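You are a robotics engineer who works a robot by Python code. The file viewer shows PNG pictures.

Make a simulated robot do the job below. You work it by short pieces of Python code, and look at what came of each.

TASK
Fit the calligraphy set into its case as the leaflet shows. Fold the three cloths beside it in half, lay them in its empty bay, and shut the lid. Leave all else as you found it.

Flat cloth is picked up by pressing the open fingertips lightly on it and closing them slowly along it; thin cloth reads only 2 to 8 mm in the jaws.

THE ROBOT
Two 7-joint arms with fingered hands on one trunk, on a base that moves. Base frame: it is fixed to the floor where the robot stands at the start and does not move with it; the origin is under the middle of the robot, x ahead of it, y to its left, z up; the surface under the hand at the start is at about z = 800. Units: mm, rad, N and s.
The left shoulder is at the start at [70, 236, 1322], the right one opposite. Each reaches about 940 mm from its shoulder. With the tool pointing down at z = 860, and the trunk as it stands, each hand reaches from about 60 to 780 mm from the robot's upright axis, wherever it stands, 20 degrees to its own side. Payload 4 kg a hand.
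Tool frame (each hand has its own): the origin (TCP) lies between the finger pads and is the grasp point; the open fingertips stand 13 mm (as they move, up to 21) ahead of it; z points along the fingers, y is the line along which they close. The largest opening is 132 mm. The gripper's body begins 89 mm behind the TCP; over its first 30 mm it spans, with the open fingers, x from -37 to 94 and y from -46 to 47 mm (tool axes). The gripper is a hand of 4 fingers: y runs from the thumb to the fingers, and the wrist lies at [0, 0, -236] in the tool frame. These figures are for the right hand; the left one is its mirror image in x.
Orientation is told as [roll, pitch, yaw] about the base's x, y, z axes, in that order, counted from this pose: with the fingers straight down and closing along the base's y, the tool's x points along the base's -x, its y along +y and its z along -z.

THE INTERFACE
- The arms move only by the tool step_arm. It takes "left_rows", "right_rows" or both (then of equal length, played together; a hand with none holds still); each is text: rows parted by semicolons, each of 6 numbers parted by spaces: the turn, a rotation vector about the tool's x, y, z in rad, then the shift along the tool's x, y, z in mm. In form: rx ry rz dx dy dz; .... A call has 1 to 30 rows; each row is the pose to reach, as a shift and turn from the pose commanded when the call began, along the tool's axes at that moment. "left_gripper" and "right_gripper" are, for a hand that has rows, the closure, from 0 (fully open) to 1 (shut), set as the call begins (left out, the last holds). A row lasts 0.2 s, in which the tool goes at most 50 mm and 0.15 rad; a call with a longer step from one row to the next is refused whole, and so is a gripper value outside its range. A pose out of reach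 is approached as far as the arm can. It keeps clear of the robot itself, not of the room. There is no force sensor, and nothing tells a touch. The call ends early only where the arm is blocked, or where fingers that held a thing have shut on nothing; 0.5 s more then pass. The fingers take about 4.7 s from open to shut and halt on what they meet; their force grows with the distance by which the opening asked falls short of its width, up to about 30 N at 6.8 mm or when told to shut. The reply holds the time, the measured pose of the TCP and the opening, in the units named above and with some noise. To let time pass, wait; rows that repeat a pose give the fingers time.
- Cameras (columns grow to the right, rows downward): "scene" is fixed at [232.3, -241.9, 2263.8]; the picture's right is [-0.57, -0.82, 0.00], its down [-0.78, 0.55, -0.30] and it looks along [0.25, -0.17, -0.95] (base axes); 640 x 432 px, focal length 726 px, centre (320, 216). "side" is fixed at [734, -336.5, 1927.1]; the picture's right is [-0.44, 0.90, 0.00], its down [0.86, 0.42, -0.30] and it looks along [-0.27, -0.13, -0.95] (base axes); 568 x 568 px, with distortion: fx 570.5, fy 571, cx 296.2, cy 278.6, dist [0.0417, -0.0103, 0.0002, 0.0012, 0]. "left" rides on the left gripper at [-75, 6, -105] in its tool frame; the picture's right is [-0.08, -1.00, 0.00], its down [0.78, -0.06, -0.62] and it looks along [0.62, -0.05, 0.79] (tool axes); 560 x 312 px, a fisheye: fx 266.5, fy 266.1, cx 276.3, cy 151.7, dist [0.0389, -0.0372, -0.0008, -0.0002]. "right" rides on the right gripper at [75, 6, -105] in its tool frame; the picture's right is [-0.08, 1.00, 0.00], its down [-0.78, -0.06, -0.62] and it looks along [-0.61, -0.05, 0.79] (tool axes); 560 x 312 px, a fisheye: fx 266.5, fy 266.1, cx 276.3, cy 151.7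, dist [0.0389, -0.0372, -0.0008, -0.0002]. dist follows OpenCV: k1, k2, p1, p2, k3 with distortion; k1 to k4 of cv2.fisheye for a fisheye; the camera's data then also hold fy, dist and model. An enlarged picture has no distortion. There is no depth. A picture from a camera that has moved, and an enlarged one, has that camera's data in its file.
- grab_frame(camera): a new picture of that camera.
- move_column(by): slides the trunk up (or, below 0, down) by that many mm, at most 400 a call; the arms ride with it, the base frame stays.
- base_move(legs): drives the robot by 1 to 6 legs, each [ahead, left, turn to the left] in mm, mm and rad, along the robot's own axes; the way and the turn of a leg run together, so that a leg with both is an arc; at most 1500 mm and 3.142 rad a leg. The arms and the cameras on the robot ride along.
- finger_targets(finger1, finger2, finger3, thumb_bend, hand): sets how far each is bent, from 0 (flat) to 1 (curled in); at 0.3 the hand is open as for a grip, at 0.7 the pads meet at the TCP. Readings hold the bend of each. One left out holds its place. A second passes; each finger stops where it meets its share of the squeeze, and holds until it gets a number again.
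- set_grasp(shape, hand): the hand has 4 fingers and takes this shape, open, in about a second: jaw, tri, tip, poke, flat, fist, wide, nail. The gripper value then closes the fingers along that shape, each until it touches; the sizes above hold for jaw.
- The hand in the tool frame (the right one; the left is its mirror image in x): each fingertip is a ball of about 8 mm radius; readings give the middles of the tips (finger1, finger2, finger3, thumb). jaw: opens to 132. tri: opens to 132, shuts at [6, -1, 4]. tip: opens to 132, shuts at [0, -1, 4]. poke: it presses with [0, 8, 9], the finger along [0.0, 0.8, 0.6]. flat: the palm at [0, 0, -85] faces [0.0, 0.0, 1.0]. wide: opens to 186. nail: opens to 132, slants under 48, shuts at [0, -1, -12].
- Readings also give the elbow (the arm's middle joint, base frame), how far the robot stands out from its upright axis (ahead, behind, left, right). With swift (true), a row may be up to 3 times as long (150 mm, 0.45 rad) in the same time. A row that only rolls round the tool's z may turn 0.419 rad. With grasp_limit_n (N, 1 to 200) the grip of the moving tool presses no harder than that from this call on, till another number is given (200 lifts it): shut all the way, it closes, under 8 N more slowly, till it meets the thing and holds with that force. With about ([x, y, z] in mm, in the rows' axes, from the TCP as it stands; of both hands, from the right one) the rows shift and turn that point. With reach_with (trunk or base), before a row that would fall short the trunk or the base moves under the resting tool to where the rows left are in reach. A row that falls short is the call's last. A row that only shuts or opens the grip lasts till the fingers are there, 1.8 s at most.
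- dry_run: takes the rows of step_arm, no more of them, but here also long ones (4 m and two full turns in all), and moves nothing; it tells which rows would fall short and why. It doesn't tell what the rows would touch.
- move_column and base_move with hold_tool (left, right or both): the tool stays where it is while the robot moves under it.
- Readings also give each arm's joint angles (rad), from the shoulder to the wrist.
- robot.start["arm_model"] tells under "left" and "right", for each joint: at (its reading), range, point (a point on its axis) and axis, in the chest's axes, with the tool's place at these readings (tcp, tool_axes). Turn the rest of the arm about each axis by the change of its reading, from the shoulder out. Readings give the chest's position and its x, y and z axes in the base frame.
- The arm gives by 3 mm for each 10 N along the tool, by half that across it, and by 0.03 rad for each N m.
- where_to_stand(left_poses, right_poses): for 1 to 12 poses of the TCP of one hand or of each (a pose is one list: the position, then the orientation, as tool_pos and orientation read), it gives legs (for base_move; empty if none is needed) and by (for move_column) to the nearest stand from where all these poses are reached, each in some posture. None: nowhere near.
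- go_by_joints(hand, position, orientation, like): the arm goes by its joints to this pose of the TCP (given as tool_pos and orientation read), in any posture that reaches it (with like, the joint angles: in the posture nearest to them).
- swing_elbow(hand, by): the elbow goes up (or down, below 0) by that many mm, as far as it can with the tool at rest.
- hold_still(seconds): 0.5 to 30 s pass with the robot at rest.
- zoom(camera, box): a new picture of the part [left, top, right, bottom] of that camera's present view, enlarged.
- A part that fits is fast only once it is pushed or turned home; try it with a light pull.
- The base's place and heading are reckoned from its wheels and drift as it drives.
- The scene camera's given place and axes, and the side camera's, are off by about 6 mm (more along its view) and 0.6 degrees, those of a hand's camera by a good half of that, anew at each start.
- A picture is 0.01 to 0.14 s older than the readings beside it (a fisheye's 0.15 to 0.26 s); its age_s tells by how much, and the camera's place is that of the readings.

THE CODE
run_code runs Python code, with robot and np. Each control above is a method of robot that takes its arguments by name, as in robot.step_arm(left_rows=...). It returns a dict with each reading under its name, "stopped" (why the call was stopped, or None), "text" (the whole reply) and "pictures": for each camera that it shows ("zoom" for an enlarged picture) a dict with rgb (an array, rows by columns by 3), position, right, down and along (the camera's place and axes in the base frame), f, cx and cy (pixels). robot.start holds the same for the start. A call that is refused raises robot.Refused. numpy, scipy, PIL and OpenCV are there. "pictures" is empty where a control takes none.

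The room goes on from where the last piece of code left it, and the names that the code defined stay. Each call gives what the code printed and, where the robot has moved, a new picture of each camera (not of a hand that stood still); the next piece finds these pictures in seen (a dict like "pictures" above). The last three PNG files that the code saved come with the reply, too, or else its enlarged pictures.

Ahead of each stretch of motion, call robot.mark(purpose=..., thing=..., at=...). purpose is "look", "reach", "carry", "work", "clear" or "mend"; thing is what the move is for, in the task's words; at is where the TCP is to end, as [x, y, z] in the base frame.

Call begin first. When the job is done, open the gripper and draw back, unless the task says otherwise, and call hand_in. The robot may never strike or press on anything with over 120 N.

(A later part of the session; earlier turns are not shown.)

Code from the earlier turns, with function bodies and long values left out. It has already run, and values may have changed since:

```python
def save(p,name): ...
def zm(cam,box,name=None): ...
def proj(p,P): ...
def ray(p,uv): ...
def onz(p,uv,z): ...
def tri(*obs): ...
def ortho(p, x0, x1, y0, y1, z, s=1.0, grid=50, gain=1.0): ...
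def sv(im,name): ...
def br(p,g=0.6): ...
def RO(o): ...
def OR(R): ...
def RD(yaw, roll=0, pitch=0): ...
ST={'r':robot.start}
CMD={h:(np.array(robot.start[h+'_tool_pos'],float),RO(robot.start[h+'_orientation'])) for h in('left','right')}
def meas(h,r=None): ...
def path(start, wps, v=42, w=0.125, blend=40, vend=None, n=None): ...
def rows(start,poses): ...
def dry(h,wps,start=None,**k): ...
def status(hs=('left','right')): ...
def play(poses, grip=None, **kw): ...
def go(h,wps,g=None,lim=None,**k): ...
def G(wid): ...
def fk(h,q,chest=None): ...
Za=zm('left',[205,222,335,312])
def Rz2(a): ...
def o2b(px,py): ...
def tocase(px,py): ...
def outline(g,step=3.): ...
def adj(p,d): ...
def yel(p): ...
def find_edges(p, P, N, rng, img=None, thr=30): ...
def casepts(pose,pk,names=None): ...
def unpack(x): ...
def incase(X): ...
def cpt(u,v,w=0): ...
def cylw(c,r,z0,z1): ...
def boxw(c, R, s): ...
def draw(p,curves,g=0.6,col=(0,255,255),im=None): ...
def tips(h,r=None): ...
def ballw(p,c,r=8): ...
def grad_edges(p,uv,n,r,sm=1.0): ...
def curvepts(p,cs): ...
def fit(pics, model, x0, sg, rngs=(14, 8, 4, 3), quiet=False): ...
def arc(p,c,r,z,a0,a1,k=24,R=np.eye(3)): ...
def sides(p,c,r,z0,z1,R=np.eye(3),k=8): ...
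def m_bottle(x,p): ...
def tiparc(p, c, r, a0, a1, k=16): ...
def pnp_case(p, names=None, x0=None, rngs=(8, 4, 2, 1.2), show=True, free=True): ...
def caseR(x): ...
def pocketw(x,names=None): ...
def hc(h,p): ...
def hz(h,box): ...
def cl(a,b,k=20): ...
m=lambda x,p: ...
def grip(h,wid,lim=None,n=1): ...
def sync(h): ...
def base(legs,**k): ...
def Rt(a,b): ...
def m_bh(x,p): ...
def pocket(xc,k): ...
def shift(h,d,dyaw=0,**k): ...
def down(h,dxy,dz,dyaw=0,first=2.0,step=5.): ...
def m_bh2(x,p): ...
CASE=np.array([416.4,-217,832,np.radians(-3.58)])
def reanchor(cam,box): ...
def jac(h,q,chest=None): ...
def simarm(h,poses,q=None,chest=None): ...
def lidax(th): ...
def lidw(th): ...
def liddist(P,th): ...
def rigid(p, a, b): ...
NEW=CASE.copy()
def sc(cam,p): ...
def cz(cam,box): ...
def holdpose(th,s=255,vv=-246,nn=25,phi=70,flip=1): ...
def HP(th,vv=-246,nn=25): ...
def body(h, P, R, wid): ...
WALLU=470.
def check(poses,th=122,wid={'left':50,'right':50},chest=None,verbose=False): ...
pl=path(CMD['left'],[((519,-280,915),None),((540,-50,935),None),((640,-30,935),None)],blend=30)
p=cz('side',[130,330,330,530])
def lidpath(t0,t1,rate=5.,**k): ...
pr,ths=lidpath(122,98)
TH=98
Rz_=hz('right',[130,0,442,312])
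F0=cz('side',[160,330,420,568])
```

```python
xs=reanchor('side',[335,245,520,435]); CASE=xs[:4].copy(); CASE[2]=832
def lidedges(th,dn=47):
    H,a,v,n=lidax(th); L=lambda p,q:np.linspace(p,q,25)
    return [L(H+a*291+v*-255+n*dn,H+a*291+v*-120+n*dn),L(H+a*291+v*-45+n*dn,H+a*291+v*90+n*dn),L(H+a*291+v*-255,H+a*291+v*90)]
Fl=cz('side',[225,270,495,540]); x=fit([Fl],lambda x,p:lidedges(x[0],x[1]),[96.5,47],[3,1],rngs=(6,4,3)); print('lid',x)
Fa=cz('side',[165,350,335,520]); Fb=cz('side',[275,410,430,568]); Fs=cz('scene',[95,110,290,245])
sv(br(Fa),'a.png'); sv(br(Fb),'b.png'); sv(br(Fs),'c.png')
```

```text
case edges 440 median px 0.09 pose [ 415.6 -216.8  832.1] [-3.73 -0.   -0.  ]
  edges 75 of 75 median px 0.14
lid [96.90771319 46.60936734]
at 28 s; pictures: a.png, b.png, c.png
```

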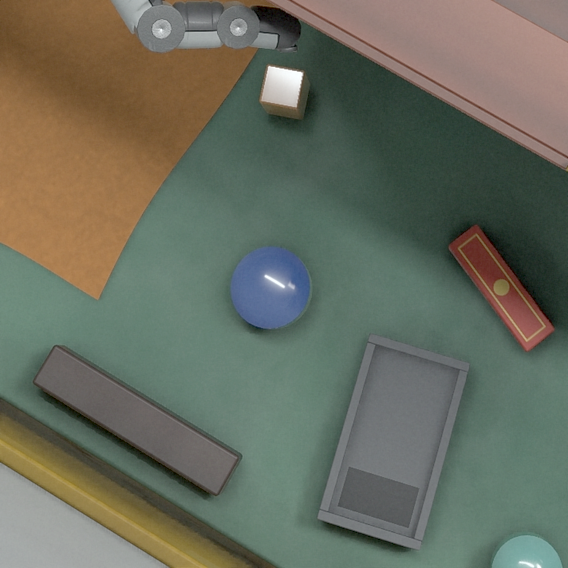

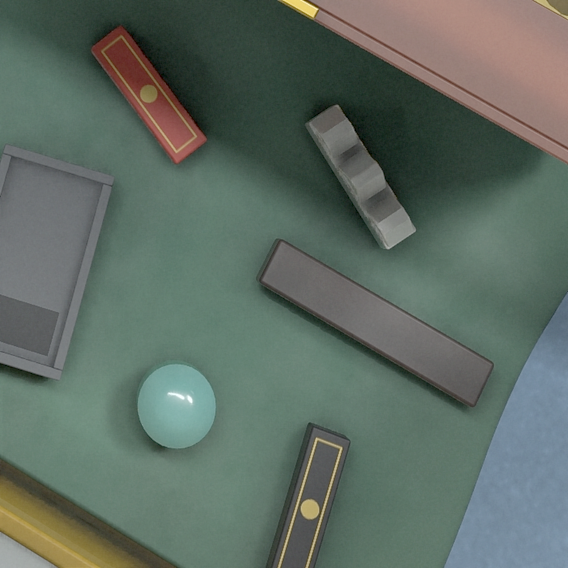

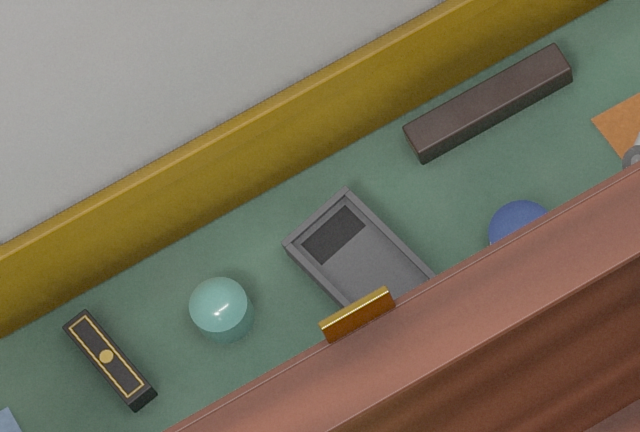

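```python
ZT=799.5
def boxedges(p,c,R,s,k=12,top_only=False,skip=()):
    V=np.array([[a*s[0]/2,b*s[1]/2,z*s[2]] for z in(0,1) for a,b in((-1,-1),(1,-1),(1,1),(-1,1))])
    d=R.T@(np.array(p['position'])-c); vis=[d[1]<-s[1]/2,d[0]>s[0]/2,d[1]>s[1]/2,d[0]<-s[0]/2]
    E=[(4+i,4+(i+1)%4) for i in range(4)]
    if not top_only:
        E+=[(i,(i+1)%4) for i in range(4) if vis[i]]+[(i,i+4) for i in range(4) if vis[i]!=vis[i-1]]
    return [(V[i]+np.linspace(.12,.88,k)[:,None]*(V[j]-V[i]))@R.T+c for i,j in E]
def fitbox(pics,x0,sg,rngs=(10,6,4,3),top_only=False,quiet=False):
    # x: cx,cy,z0,yaw,L,W,H ; which edges show is fixed by the first guess
    x0=np.array(x0,float)
    def m(x,p):
        q=dict(p); R=Rz2(x[3]); d0=Rz2(x0[3]).T@(np.array(p['position'])-x0[:3])
        d0=np.where(np.abs(d0[:])>np.r_[x0[4:6]/2,0]+8,d0*10,d0*0); q['position']=x[:3]+R@d0
        return boxedges(q,x[:3],R,x[4:7],top_only=top_only)
    x=fit(pics,m,x0,sg,rngs,quiet); return x,m
ZaN=rigid(hc('left',Za),np.array([412,-209.5,831,np.radians(-3.35)]),NEW)
def guess(p,a,b,z):
    A=onz(p,a,z); B=onz(p,b,z); return [*((A+B)/2)[:2],ZT,np.arctan2(*(B-A)[1::-1])]
PT={}
Fc=cz('side',[330,510,388,568])
for k,pic,a,b,s,pics in [('pw1',Fa,(47,365),(230,475),(120,24,28),[Fa,Fs]),('pw2',Fb,(270,261),(484,385),(120,24,28),[Fb]),('red',Fb,(107,37),(192,152),(72,20,28),[Fb]),
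     ('black',Fs,(143,397),(75,317),(72,20,28),[Fs]),('stone',Fa,(420,351),(369,533),(100,58,28),[Fa]),('rest',Fb,(323,115),(400,240),(72,18,20),[Fb]),('oseal',Fa,(287,68),(282,110),(22,22,40),[Fa])]:
    x,m=fitbox(pics,guess(pic,a,b,ZT+s[2])+list(s),[5,5,.3,.1,1,1,4 if k in('pw1','black') else .1],rngs=(6,4,3),top_only=k not in('pw1','black')); PT[k]=x; print(k,x[:3].round(1),np.degrees(x[3]).round(1),x[4:].round(1))
for k,pic,uv,z in(('green',Fb,(177,405),830),('blue',Fa,(271,288),825)): PT[k]=np.r_[onz(pic,uv,z)[:2],ZT]; print(k,PT[k].round(1))
cs=sum([boxw(x[:3],Rz2(x[3]),x[4:7]) for k,x in PT.items() if len(x)>3],[])+cylw(PT['green'],19,ZT,ZT+30)+cylw(PT['blue'],22,ZT,ZT+25)
sv(draw(ZaN,cs,0.5),'a.png'); sv(draw(Fs,cs),'b.png'); sv(ortho(F0,580,900,-580,-80,825,1.8,20,1.6),'c.png')
for uv in[(100,282),(400,126)]: print('rail foot',incase(onz(Fs,uv,ZT)).round())
```

```text
edges 96 of 96 median px 0.59
  edges 96 of 96 median px 0.29
pw1 [ 826.1 -486.8  799.2] 86.4 [118.7  23.3  22.5]
  edges 48 of 48 median px 0.11
pw2 [ 726.  -188.2  799.5] 86.5 [117.8  21.2  28. ]
  edges 48 of 48 median px 0.22
red [ 676.5 -336.1  799.5] 63.4 [71.3 20.1 28. ]
  edges 80 of 84 median px 0.26
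black [ 815.7 -184.2  799.5] 5.3 [68.6 19.3 19.3]
  edges 48 of 48 median px 0.08
stone [ 773.9 -354.1  799.5] 9.6 [99.  57.2 28. ]
  edges 48 of 48 median px 0.13
rest [ 666.3 -222.1  799.5] 57.3 [72.4 20.2 20. ]
  edges 48 of 48 median px 0.09
oseal [ 631.6 -494.3  799.5] 15.5 [20.4 20.7 40. ]
green [ 802.8 -261.2  799.5]
blue [ 732.2 -450.7  799.5]
rail foot [455.  41. -32.]
rail foot [ 448. -184.  -32.]
at 28 s; pictures: a.png, b.png, c.png
```

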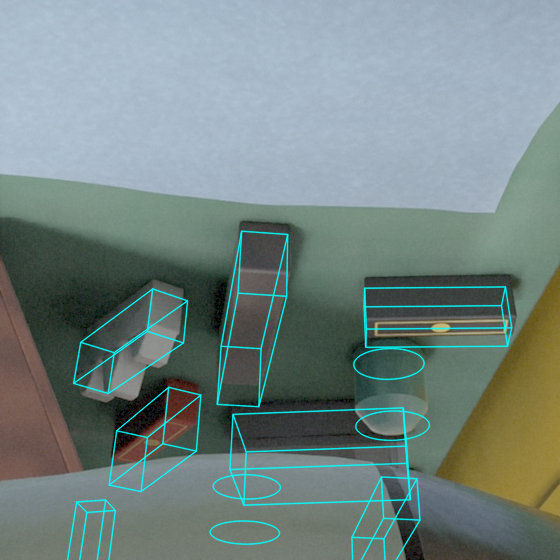

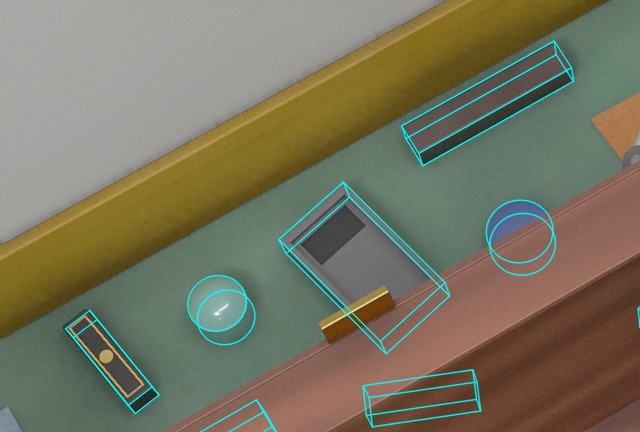

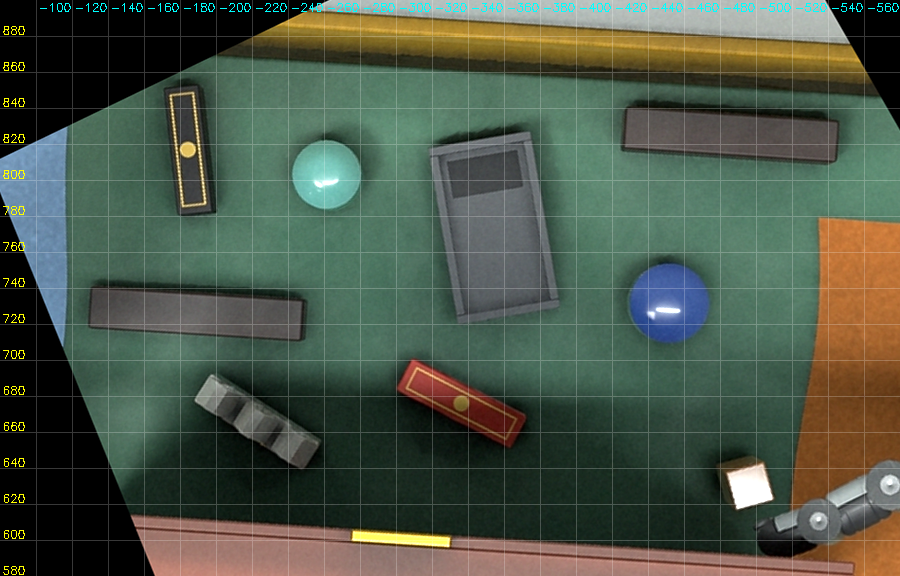

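```python
TH=97; WALLU=466.
pl=path(CMD['left'],[((735,-70,925),RD(105)),((801,-261,882),RD(155))],blend=40)
check({'left':pl},TH,{'left':58,'right':42},verbose=True)
print(robot.dry_run(left_rows=rows(CMD['left'],pl))['text'])
```

```text
left rows 12 ik err 0.2 lid min 35 (row 2) end 81 wall 31 elbow [ 631.  -54. 1287.] q [ 1.5   0.1  -1.91  1.12 -1.23  0.08  0.62]
[53. 38. 35. 46. 46. 55. 62. 60. 66. 73. 78. 81.]
arm to arm 217
every row is in reach
left fingertips at the last pose, as now bent (base frame): [[765.0, -287.0, 877.0], [786.0, -296.0, 877.0], [807.0, -306.0, 876.0], [819.0, -226.0, 878.0]]
at 28 s; pictures: scene, side
```

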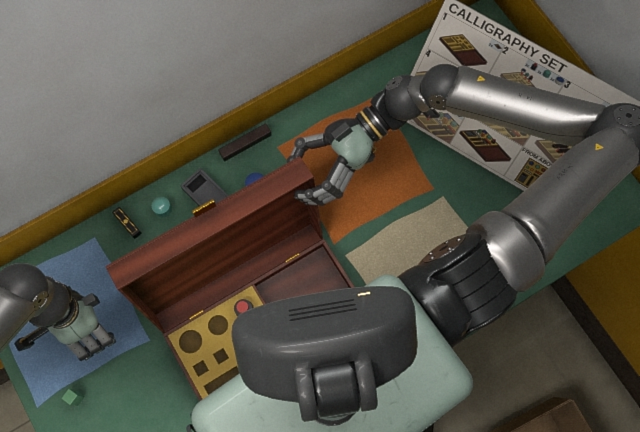

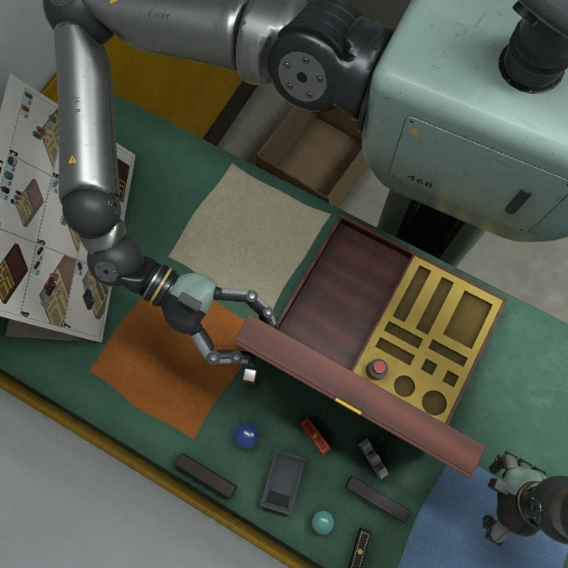

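```python
sync('left')
robot.mark(purpose='reach',thing='green pot',at=[803,-261,820])
go('left',[((735,-70,925),RD(105)),((802,-261,875),RD(140))],g=G(54)); status(['left'])
B1=hz('left',[186,30,366,210]); sv(draw(B1,cylw(PT['green'],19,ZT,ZT+24)),'a.png')
```

```text
left [ 801.  -262.2  874.6] [  0.3  -0.3 139.8] w 53.3 err [-1.  -1.2 -0.4] [ 0.   0.4 -0.2] elbow [631.1, -53.9, 1289.9] q [1.51, 0.103, -1.944, 1.141, -1.199, 0.103, 0.372]
t 30.9 chest [217.4, -297.2, 1322.1] base [214.1, -296.1, -0.007] stopped None
at 31 s; pictures: scene, left, side, a.png
```

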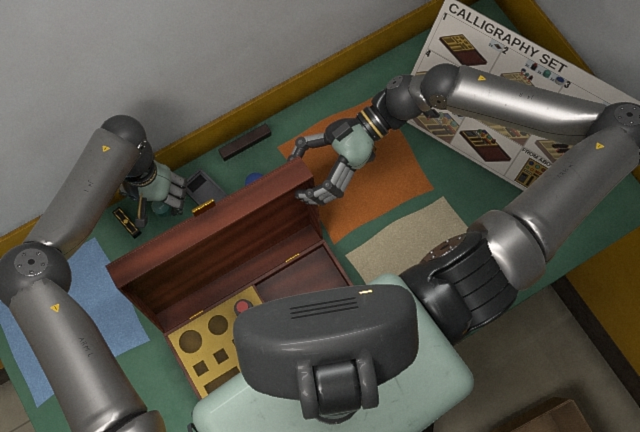

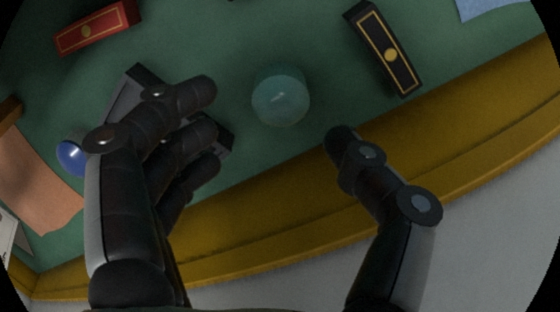

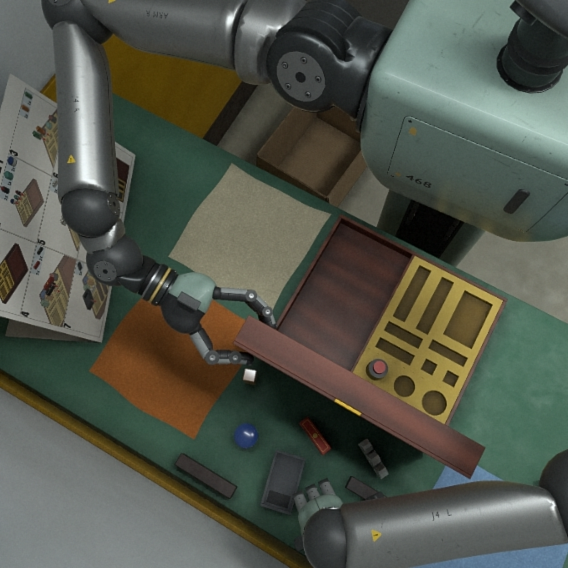

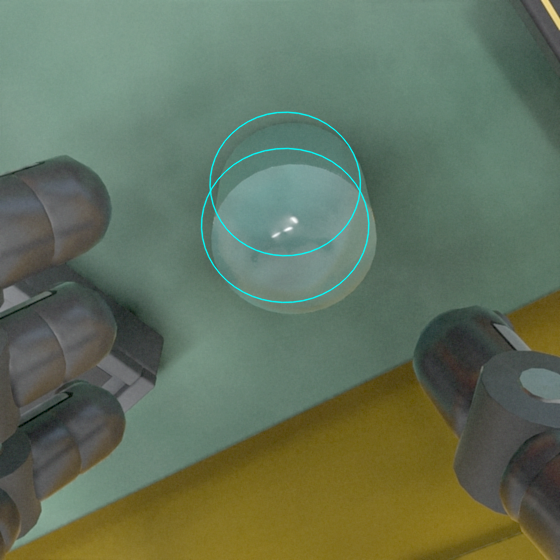

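```python
def m_pot(x,p): return [arc(p,x[:3],x[3],0,-65,65),arc(p,x[:3],x[3],x[4],-120,120,44)]+sides(p,x[:3],x[3],4,x[4]-2)
B1=hz('left',[226,45,336,155])
xg=fit([B1],m_pot,[805,-261,ZT,19,25],[5,5,.01,1,3],rngs=(20,10,5,3)); print(xg.round(2))
xg=fit([B1],m_pot,xg*[1,1,1,0,1]+[0,0,0,19,0],[5,5,10,.001,3],rngs=(6,4,3)); print(xg.round(2))
sv(draw(B1,m_pot(xg,B1)),'a.png')
B2=hz('left',[325,0,435,110]); xk,m=fitbox([B2],[818,-182,ZT,np.radians(5),72,20,23],[5,5,.01,.1,2,2,3],rngs=(20,10,5,3)); print(xk.round(2),np.degrees(xk[3])); sv(draw(B2,m(xk,B2),.5),'b.png')
B3=hz('left',[45,0,155,110]); xr,m=fitbox([B3],[678,-336,ZT,np.radians(63),72,20,23],[5,5,.01,.1,2,2,3],rngs=(20,10,5,3)); print(xr.round(2),np.degrees(xr[3])); sv(draw(B3,m(xr,B3),.5),'c.png')
```

```text
edges 84 of 84 median px 0.42
[ 805.83 -260.99  799.5    18.74   26.16]
  edges 84 of 84 median px 0.42
[ 806.74 -261.61  796.96   19.     26.53]
  edges 61 of 96 median px 0.63
[ 8.1826e+02 -1.8108e+02  7.9950e+02  1.3000e-01  6.8450e+01  2.0030e+01
  2.1290e+01] 7.352387629405432
  edges 84 of 84 median px 0.32
[ 679.48 -334.86  799.5     1.1    71.5    19.63   19.26] 62.82792485901872
at 31 s; pictures: a.png, b.png, c.png
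```

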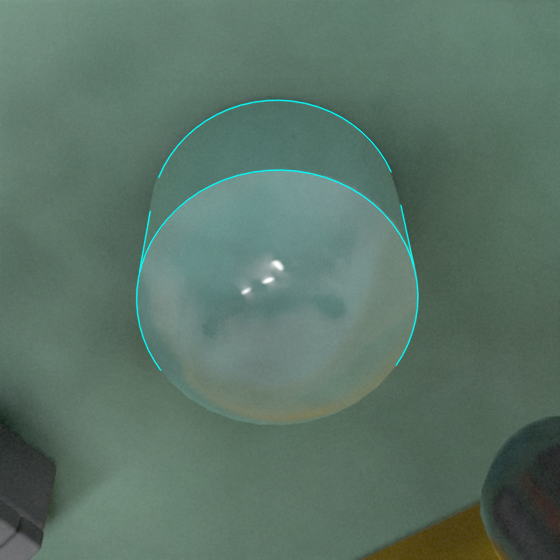

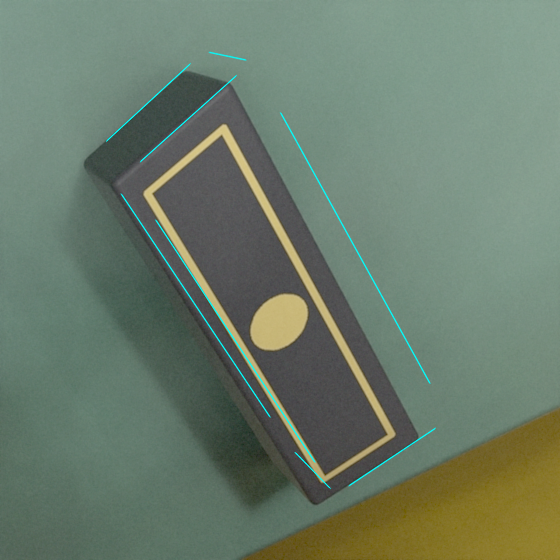

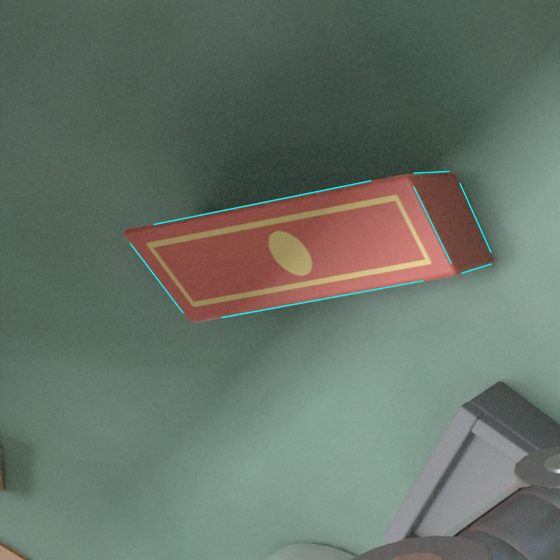

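```python
PT['red']=np.r_[xr[:4],72,20,20]
def to(h,target,R=None):
    # command so that the measured TCP comes to the target
    return (np.array(target,float)+(CMD[h][0]-meas(h)[0]),CMD[h][1] if R is None else R)
t=to('left',[806.7,-261.6,822.5])
go('left',[(t[0]+[0,0,30],None),t],v=25,blend=10); grip('left',24,10); status(['left'])
B5=hz('left',[215,60,345,190]); p,R=meas('left'); xg1=fit([B5],m_pot,xg,[3,3,3,.001,.01],rngs=(14,8,4)); print(xg1.round(2),'in tool',(R.T@(xg1[:3]-p)).round(2)); sv(draw(B5,m_pot(xg1,B5)),'a.png')
sync('left')
xc=np.r_[CASE,0,0]; tg=pocket(xc,'green')
pl=path(CMD['left'],[((800,-258,880),None),((720,-55,920),RD(100)),((530,-55,920),RD(86.3)),((tg[0],tg[1]+8,890),RD(86.3)),((tg[0],tg[1],866),RD(86.3))],blend=35)
for th in(97,105,110): check({'left':pl},th,{'left':36,'right':42},verbose=True)
```

```text
left width 30.2 tips [[-23.4, 18.2, 4.6], [0.5, 27.4, 6.0], [23.2, 17.2, 3.8], [0.7, -24.5, 2.8]] t 33.8
left [ 806.3 -261.8  823. ] [  0.3  -0.2 139.8] w 30.2 err [-1.4 -1.4  0.1] [-0.1  0.4 -0.2] elbow [626.1, -73.1, 1256.0] q [1.417, 0.047, -1.991, 0.993, -1.126, 0.099, 0.302]
t 33.8 chest [217.5, -297.1, 1322.2] base [214.1, -296.1, -0.007] stopped None
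  edges 54 of 84 median px 0.71
[ 804.43 -264.64  798.6    19.     26.53] in tool [ 0.5   3.26 24.42]
left rows 18 ik err 0.2 lid min -10 (row 17) end -10 wall 24 elbow [ 623.   16. 1290.] q [ 1.52  0.3  -2.07  2.2  -1.17 -0.34  0.21]
[ 72.  86.  76.  67.  65.  52.  49.  40.  34.  32.  35.  32.  25.  -2.
  -4.  -6.  -8. -10.]
arm to arm 195
left rows 18 ik err 0.2 lid min 1 (row 17) end 1 wall 24 elbow [ 623.   16. 1290.] q [ 1.52  0.3  -2.07  2.2  -1.17 -0.34  0.21]
[65. 61. 50. 40. 34. 25. 24. 32. 34. 36. 35. 46. 40. 14. 11.  8.  5.  1.]
arm to arm 195
left rows 18 ik err 0.2 lid min 3 (row 5) end 8 wall 24 elbow [ 623.   16. 1290.] q [ 1.52  0.3  -2.07  2.2  -1.17 -0.34  0.21]
[58. 44. 32. 22. 13.  3. 11. 31. 34. 39. 40. 58. 46. 24. 21. 17. 12.  8.]
arm to arm 195
at 34 s; pictures: scene, left, side, a.png
```

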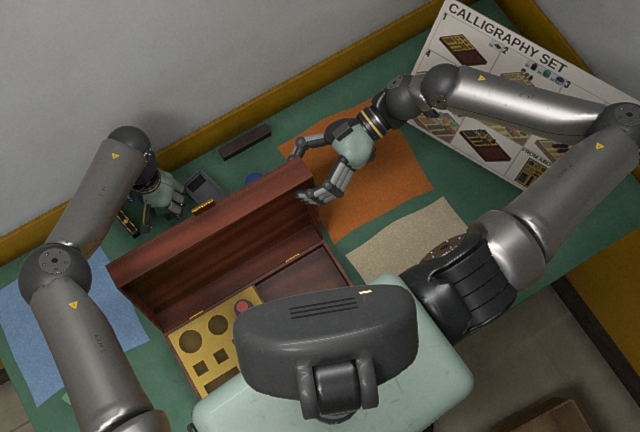

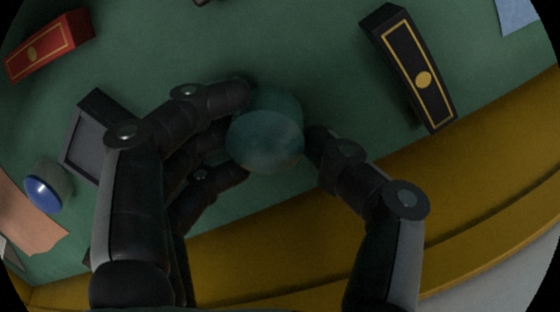

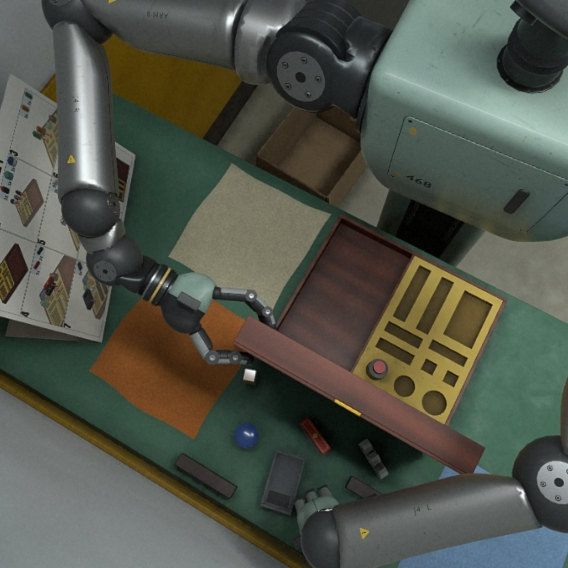

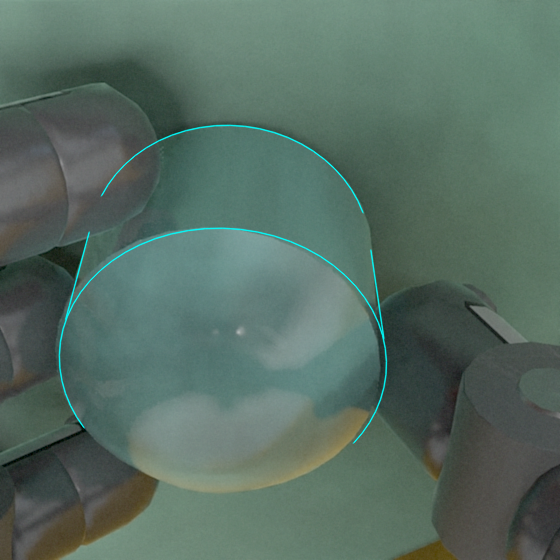

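```python
def liddist(P,th):
    H,a,v,n=lidax(th); d=(P-H)@np.stack([a,v,n],1)
    f=lambda lo,hi: np.linalg.norm(np.maximum(np.maximum(np.array(lo)-d,d-np.array(hi)),0),axis=-1)
    return np.min([f([0,-268.3,41],[291,101,47]),f([0,95,0],[291,101,47]),f([0,-268.3,0],[291,-262,47]),f([285,-268.3,0],[291,101,47]),f([0,-268.3,0],[6,101,47]),f([291,-110,30],[310,-58,47])],0)
YW=np.degrees(CASE[3])+90
tg=pocket(xc,'green')+[3,0,0]
pl=path(CMD['left'],[((800,-258,880),None),((720,-50,915),RD(100)),((495,-50,915),RD(YW)),((500,-170,900),None),((tg[0],tg[1],880),None),((tg[0],tg[1],863),None)],blend=30)
check({'left':pl},97,{'left':36,'right':42},verbose=True)
```

```text
left rows 20 ik err 11.1 lid min 14 (row 19) end 14 wall 24 elbow [ 606.   41. 1231.] q [ 1.32  0.38 -1.86  2.17 -1.39 -0.41  0.15]
[72. 87. 78. 68. 69. 54. 54. 48. 40. 37. 38. 39. 47. 49. 28. 24. 38. 39.
 25. 14.]
arm to arm 193
at 34 s; pictures: none, as the robot has not moved
```

```python
def check(poses,th=122,wid={'left':50,'right':42},chest=None,verbose=False):
    n=max(len(v) for v in poses.values()); B={}
    ths=np.broadcast_to(th,(n,)) if np.ndim(th)==0 else list(th)+[th[-1]]*(n-len(th)); res={}
    for h in('left','right'):
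        ps=poses.get(h,[CMD[h]]); ps=ps+[ps[-1]]*(n-len(ps)); o=simarm(h,ps,chest=chest)
        B[h]=[body(h,P,ps[i][1],wid[h]) for i,(q,P,e) in enumerate(o)]
        if h in poses:
            L=np.array([liddist(C,ths[i])-r for i,(C,r) in enumerate(B[h])]); la=L[:,:30].min(1); lh=L[:,30:].min(1)
            wall=[(WALLU-((C-CASE[:3])@Rz2(CASE[3]))[:,0]-r).min() for C,r in B[h]]
            print(h,'rows',n,'ik err %.1f'%max(e for _,_,e in o),'lid: arm %.0f (row %d) hand %.0f (row %d)'%(la.min(),la.argmin(),lh.min(),lh.argmin()),'wall %.0f'%min(wall),'elbow',o[-1][1][3].round(),'q',o[-1][0].round(2))
            if verbose: print(' arm',la.round().astype(int),'\n hand',lh.round().astype(int),'\n j5',np.array([q[4] for q,_,_ in o]).round(2))
    d=[(np.linalg.norm(a[0][:,None]-b[0][None],axis=2)-a[1][:,None]-b[1][None]).min() for a,b in zip(B['left'],B['right'])]
    print('arm to arm %.0f'%min(d))
def dr(poses):
    n=max(len(v) for v in poses.values()); a={}
    for h,v in poses.items():
        v=v+[v[-1]]*(n-len(v))
        if n>30: v=[v[int(round(i))] for i in np.linspace(0,n-1,30)]
        a[h+'_rows']=rows(CMD[h],v)
    print(robot.dry_run(**a)['text'].split('\n')[0][:400])
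check({'left':pl},97,{'left':36,'right':42},verbose=True); dr({'left':pl})
```

```text
left rows 20 ik err 11.1 lid: arm 19 (row 19) hand 14 (row 19) wall 24 elbow [ 606.   41. 1231.] q [ 1.32  0.38 -1.86  2.17 -1.39 -0.41  0.15]
 arm [72 93 99 87 72 60 59 64 54 46 43 49 69 70 56 63 57 39 25 19] 
 hand [97 87 78 68 69 54 54 48 40 37 38 39 47 49 28 24 38 41 25 14] 
 j5 [-1.15 -1.2  -1.19 -1.18 -1.17 -1.15 -1.14 -1.14 -1.14 -1.15 -1.16 -1.17
 -1.18 -1.42 -1.42 -1.42 -1.43 -1.42 -1.41 -1.39]
arm to arm 193
every row is in reach
at 34 s; pictures: scene, side
```

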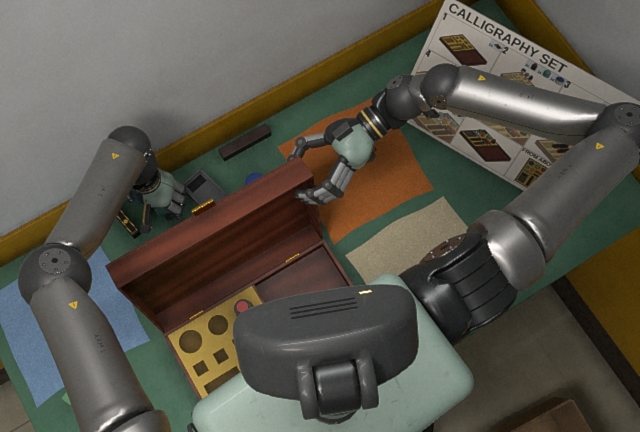

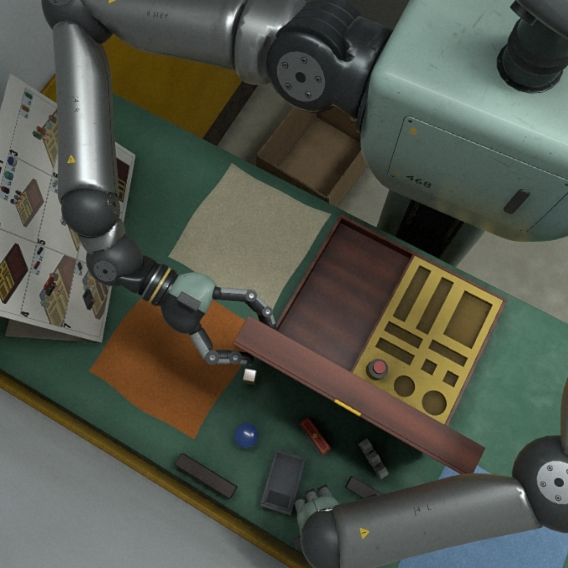

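```python
LO=1.1 # the lid stands this much ahead of the hand's nominal angle
def lidsync(n,i0,i1,t1):
    t0=TH; s=np.clip((np.arange(n)+1-i0)/(i1-i0),0,1); s=s*s*(3-2*s); ths=t0+(t1-t0)*s
    p0,Ra=CMD['right']; b=HP(t0+LO); off=p0-b[0]
    return [(HP(t+LO)[0]+off,HP(t+LO)[1]@b[1].T@Ra) for t in ths],ths
pl=path(CMD['left'],[((800,-258,875),None),((720,-45,890),RD(100)),((505,-40,885),RD(YW)),((505,-170,882),None),((tg[0],tg[1],878),None),((tg[0],tg[1],863),None)],blend=30)
pr,ths=lidsync(len(pl),10,17,108)
check({'left':pl,'right':pr},ths,{'left':36,'right':42},verbose=True); dr({'left':pl,'right':pr})
```

```text
left rows 19 ik err 0.2 lid: arm 46 (row 9) hand 15 (row 18) wall 24 elbow [ 623.   16. 1290.] q [ 1.52  0.3  -2.08  2.19 -1.16 -0.34  0.2 ]
 arm [72 91 93 82 66 56 60 60 49 46 49 69 90 86 82 87 93 83 76] 
 hand [97 86 76 68 66 57 55 51 45 44 48 50 64 47 30 39 35 25 15] 
 j5 [-1.15 -1.19 -1.18 -1.16 -1.13 -1.11 -1.1  -1.09 -1.09 -1.09 -1.09 -1.1
 -1.1  -1.12 -1.14 -1.16 -1.17 -1.17 -1.16]
right rows 19 ik err 0.3 lid: arm 84 (row 15) hand 1 (row 12) wall 147 elbow [ 375. -850. 1217.] q [ 0.56  1.22 -0.73  1.86 -0.92  0.79 -0.62]
 arm [84 84 84 84 84 84 84 84 84 84 84 84 84 84 84 84 84 84 84] 
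 hand [1 1 1 1 1 1 1 1 1 1 1 1 1 1 1 1 1 1 1] 
 j5 [-0.59 -0.59 -0.59 -0.59 -0.59 -0.59 -0.59 -0.59 -0.59 -0.59 -0.61 -0.66
 -0.73 -0.8  -0.86 -0.9  -0.92 -0.92 -0.92]
arm to arm 212
every row is in reach
at 34 s; pictures: scene, side
```

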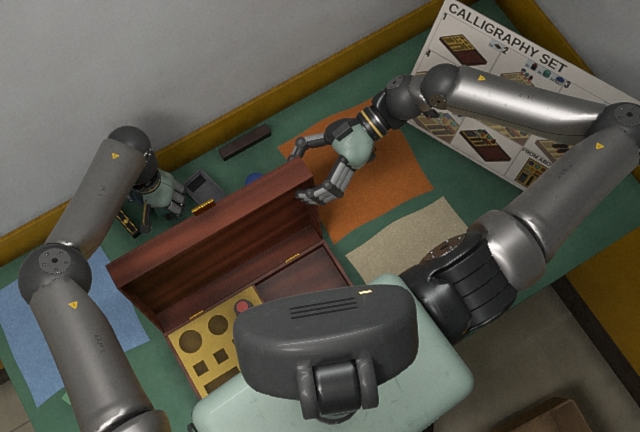

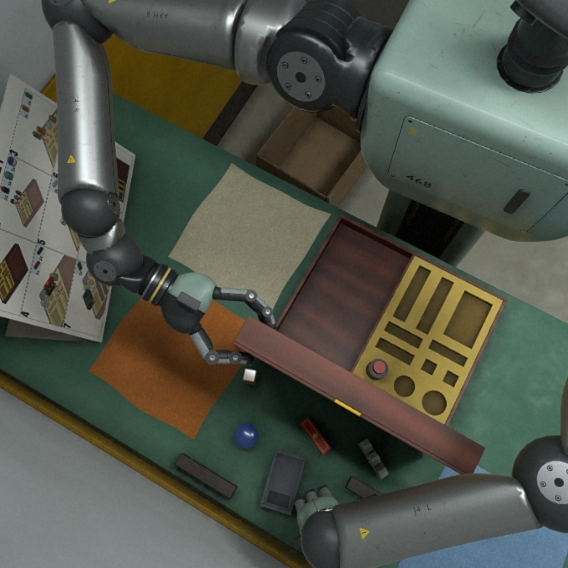

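```python
pl=path(CMD['left'],[((800,-258,875),None),((720,-45,888),RD(100)),((498,-38,882),RD(YW)),((500,-175,878),None),((tg[0],tg[1],874),None),((tg[0],tg[1],862),None)],blend=28)
check({'left':pl},97,{'left':36,'right':42},verbose=True)
robot.mark(purpose='carry',thing='green pot',at=[round(tg[0]),round(tg[1]),845])
play({'left':pl}); status(['left'])
B4=hz('left',[60,0,372,312]); xc=pnp_case(B4,x0=np.r_[CASE,0,0.01],rngs=(8,4,2,1.2))
def m_poth(x,p,r=19,h=26.5):
    R=Rt(x[3],x[4]); return [arc(p,x[:3],r,0,-65,35,24,R),arc(p,x[:3],r,h,-110,110,44,R)]+sides(p,x[:3],r,4,h-2,R)[1:]
p,R=meas('left'); B5=hz('left',[215,60,345,190]); xh=fit([B5],m_poth,[*(p+R@[0.5,3.2,24.4]),0,0],[2,2,1.5,.03,.03],rngs=(14,8,4,3))
print(xh[:3].round(2),np.degrees(xh[3:]).round(2),'in tool',(R.T@(xh[:3]-p)).round(2),'to pocket',(pocket(xc,'green')-xh[:3]).round(2))
sv(draw(B5,m_poth(xh,B5)+pocketw(xc,['green']),0.45),'a.png')
```

```text
left rows 19 ik err 0.3 lid: arm 22 (row 18) hand 13 (row 18) wall 25 elbow [ 623.   16. 1289.] q [ 1.52  0.3  -2.08  2.19 -1.16 -0.34  0.2 ]
 arm [72 92 92 81 65 55 61 60 49 47 50 69 84 67 54 51 40 27 22] 
 hand [97 86 76 69 65 58 55 51 45 45 49 51 62 45 21 30 34 23 13] 
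 j5 [-1.15 -1.19 -1.18 -1.15 -1.13 -1.11 -1.09 -1.08 -1.08 -1.09 -1.09 -1.09
 -1.1  -1.11 -1.13 -1.16 -1.17 -1.17 -1.16]
arm to arm 194
left [ 525.5 -221.1  861.9] [ 0.2  0.  86.3] w 28.9 err [ 0.5  1.8 -0.1] [0.  0.2 0. ] elbow [621.0, 22.0, 1285.9] q [1.511, 0.319, -2.066, 2.201, -1.175, -0.342, 0.194]
t 38.2 chest [216.5, -296.9, 1320.4] base [214.1, -296.1, -0.007] stopped None
  case edges 203 median px 0.15 pose [ 416.4 -216.6  831.5] [-3.65 -0.17  0.23]
  edges 75 of 76 median px 0.23
[ 522.95 -222.    836.78] [-0.08 -2.34] in tool [ 1.06  2.41 25.12] to pocket [-0.07 -0.51 -5.71]
at 38 s; pictures: scene, left, side, a.png
```

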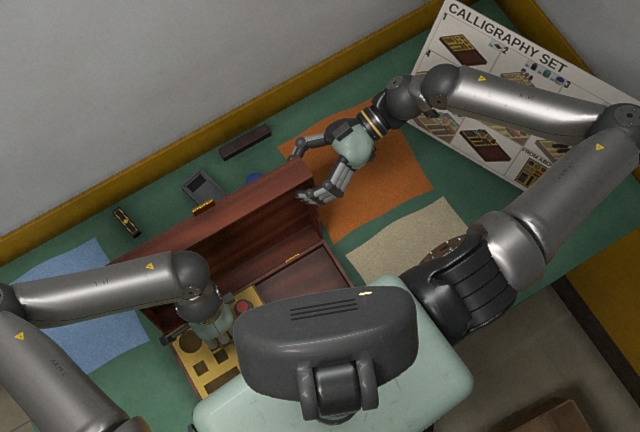

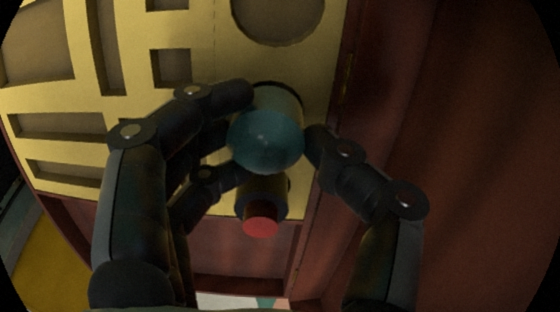

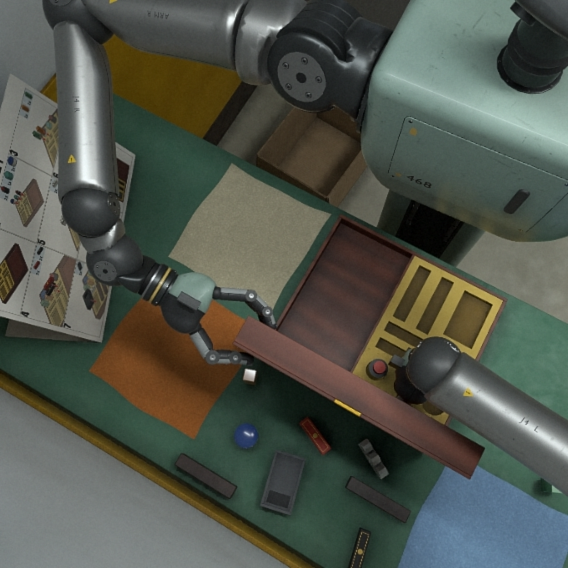

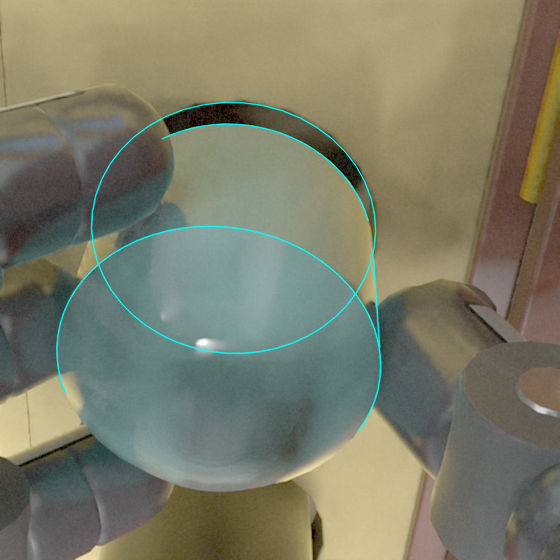

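```python
def downp(h,dxy,dz,dyaw=0,first=2.0,step=5.,about=None):
    p0,Ra=CMD[h]; R=Rz2(dyaw)@Ra; p1=p0+[dxy[0],dxy[1],-first]; ps=[(p1,R)]
    n=max(int(np.ceil((dz-first)/step)),1); w=np.ones(n); w[0]=0.6 if n>1 else 1
    for s in np.cumsum(w)/w.sum(): ps.append((p1-[0,0,(dz-first)*s],R))
    return ps
pl=downp('left',(0,-0.4),15.7); pr,ths=lidsync(len(pl),0,3,102)
check({'left':pl,'right':pr},ths,{'left':36,'right':42})
play({'left':pl,'right':pr}); TH=102; status()
B4=hz('left',[60,0,372,312]); xc=pnp_case(B4,x0=xc,rngs=(4,2,1.2))
B5=hz('left',[215,60,345,190]); p,R=meas('left'); m=lambda x,p:m_poth(x,p)[1:]
xh=fit([B5],m,[*(p+R@[1,2.4,25.1]),0,-.03],[2,2,2,.02,.02],rngs=(8,4,3)); print('in tool',(R.T@(xh[:3]-p)).round(2),'to pocket',(pocket(xc,'green')-xh[:3]).round(2))
sv(draw(B5,m(xh,B5),0.45),'a.png')
Fl=cz('side',[225,270,495,540]); x=fit([Fl],lambda x,p:lidedges(x[0],46.6),[102],[3],rngs=(8,4,3)); print('lid',x)
```

```text
left rows 4 ik err 0.0 lid: arm 27 (row 0) hand 3 (row 3) wall 224 elbow [ 621.   17. 1274.] q [ 1.48  0.3  -2.08  2.15 -1.15 -0.36  0.16]
right rows 4 ik err 0.2 lid: arm 84 (row 2) hand 1 (row 0) wall 173 elbow [ 346. -864. 1241.] q [ 0.45  1.33 -0.68  2.   -0.76  0.77 -0.61]
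arm to arm 194
left [ 524.9 -222.   847.8] [ 0.2  0.  86.2] w 27.3 err [-0.1  1.3  1.5] [ 0.   0.2 -0.1] elbow [620.0, 20.9, 1275.2] q [1.48, 0.316, -2.082, 2.168, -1.155, -0.367, 0.164]
right [ 625.4 -476.3 1067.3] [ 34.1 -66.2  54.6] w 41.6 err [-1.7  0.4  1.2] [-0.1  0.1 -0. ] elbow [342.9, -866.1, 1245.0] q [0.438, 1.351, -0.675, 2.025, -0.735, 0.759, -0.595]
t 39.3 chest [216.2, -296.8, 1320.5] base [214.2, -296.1, -0.007] stopped None
  case edges 185 median px 0.18 pose [ 416.2 -217.4  832.6] [-3.67 -0.01  0.52]
  edges 51 of 52 median px 0.23
in tool [ 0.52  2.56 25.26] to pocket [ 0.42 -1.01  9.04]
  edges 75 of 75 median px 0.22
lid [102.25856836]
at 39 s; pictures: scene, right, left, side, a.png
```

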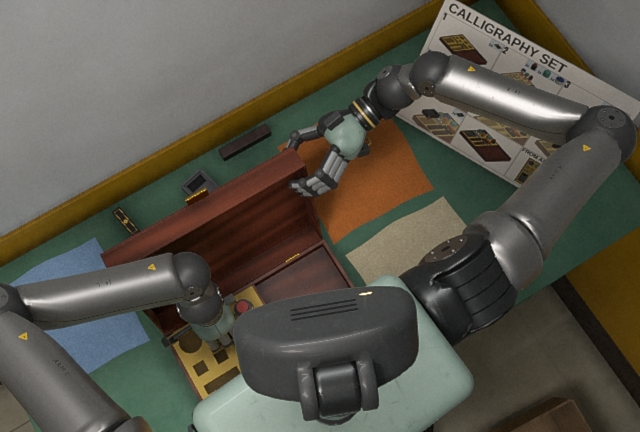

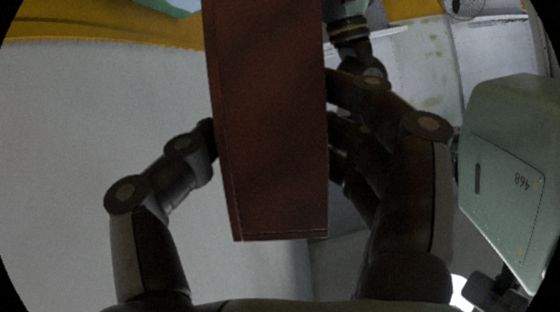

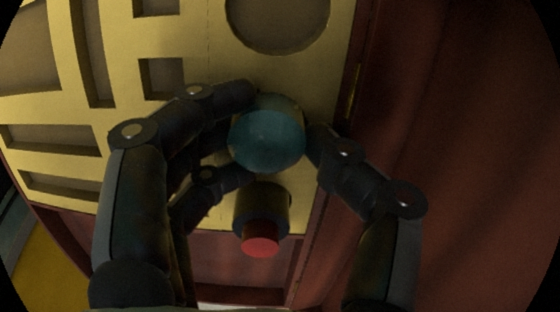

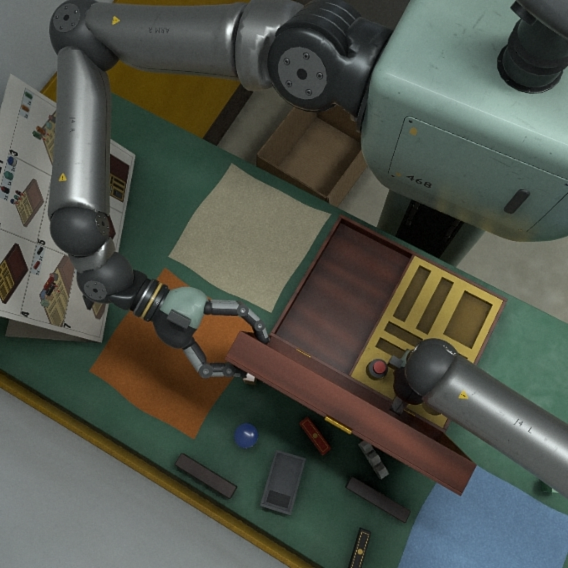

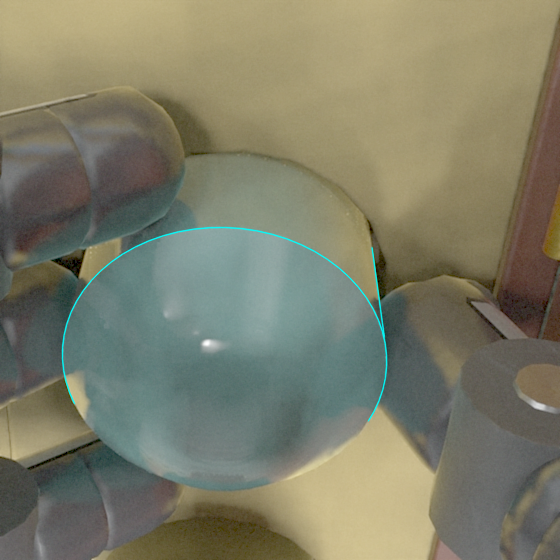

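```python
robot.mark(purpose='clear',thing='green pot',at=[520,-215,885])
grip('left',44); sync('left')
p0=CMD['left'][0]
pl=path(CMD['left'],[(p0+[-3,0,36],None),((497,-170,884),None),((498,-36,884),None),((735,-45,890),None),((737,-451,872),None)],blend=28)
pr,ths=lidsync(len(pl),8,15,88)
check({'left':pl,'right':pr},ths,{'left':62,'right':42},verbose=True); dr({'left':pl+[(pl[-1][0]-[0,0,50],pl[-1][1])],'right':pr})
check({'left':pl+path(pl[-1],[((737,-451,820),None)]),'right':pr},ths,{'left':62,'right':42})
```

```text
left width 46.0 tips [[-22.3, 29.1, 4.9], [-0.2, 35.2, 4.6], [23.8, 29.7, 5.2], [0.0, -30.4, 2.7]] t 41.0
left rows 23 ik err 3.2 lid: arm 42 (row 22) hand 16 (row 0) wall 58 elbow [ 585. -210. 1234.] q [ 1.29 -0.35 -1.59  0.68 -1.4  -0.23 -0.62]
 arm [ 51  69  79  78  87 100  84  63  50  50  60  83  83  86  92  95  97  99
  90  83  74  67  42] 
 hand [16 34 31 18 40 69 60 48 49 50 56 62 50 49 53 56 59 61 64 67 70 71 70] 
 j5 [-1.19 -1.2  -1.19 -1.16 -1.14 -1.12 -1.12 -1.11 -1.1  -1.1  -1.09 -1.09
 -1.1  -1.11 -1.12 -1.13 -1.14 -1.16 -1.17 -1.18 -1.18 -1.19 -1.4 ]
right rows 23 ik err 0.1 lid: arm 84 (row 0) hand 0 (row 14) wall 173 elbow [ 301. -878. 1334.] q [ 0.23  1.65 -0.72  2.26 -0.28  0.69 -0.7 ]
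 arm [84 84 84 84 84 84 84 84 84 84 84 84 84 84 84 84 84 84 84 84 84 84 84] 
 hand [1 1 1 1 1 1 1 1 1 1 1 1 1 1 0 0 0 0 0 0 0 0 0] 
 j5 [-0.76 -0.76 -0.76 -0.76 -0.76 -0.76 -0.76 -0.76 -0.73 -0.67 -0.58 -0.47
 -0.37 -0.3  -0.28 -0.28 -0.28 -0.28 -0.28 -0.28 -0.28 -0.28 -0.28]
arm to arm 84
left hand would fall short: row 24 (row 24: joint 2 at its end (1 is at the shoulder); short by 36.0 mm and 0.0 rad; the last pose is in reach with the trunk moved by -50.0 mm; with reach_with the robot looks for a place from which the rows are in reach)
left rows 27 ik err 6.3 lid: arm -23 (row 26) hand 16 (row 0) wall 58 elbow [ 555. -205. 1158.] q [ 0.97 -0.35 -0.94  0.55 -1.33 -0.96 -1.06]
right rows 27 ik err 0.1 lid: arm 84 (row 0) hand 0 (row 14) wall 173 elbow [ 301. -878. 1334.] q [ 0.23  1.65 -0.72  2.26 -0.28  0.69 -0.7 ]
arm to arm 81
at 41 s; pictures: scene, left, side
```

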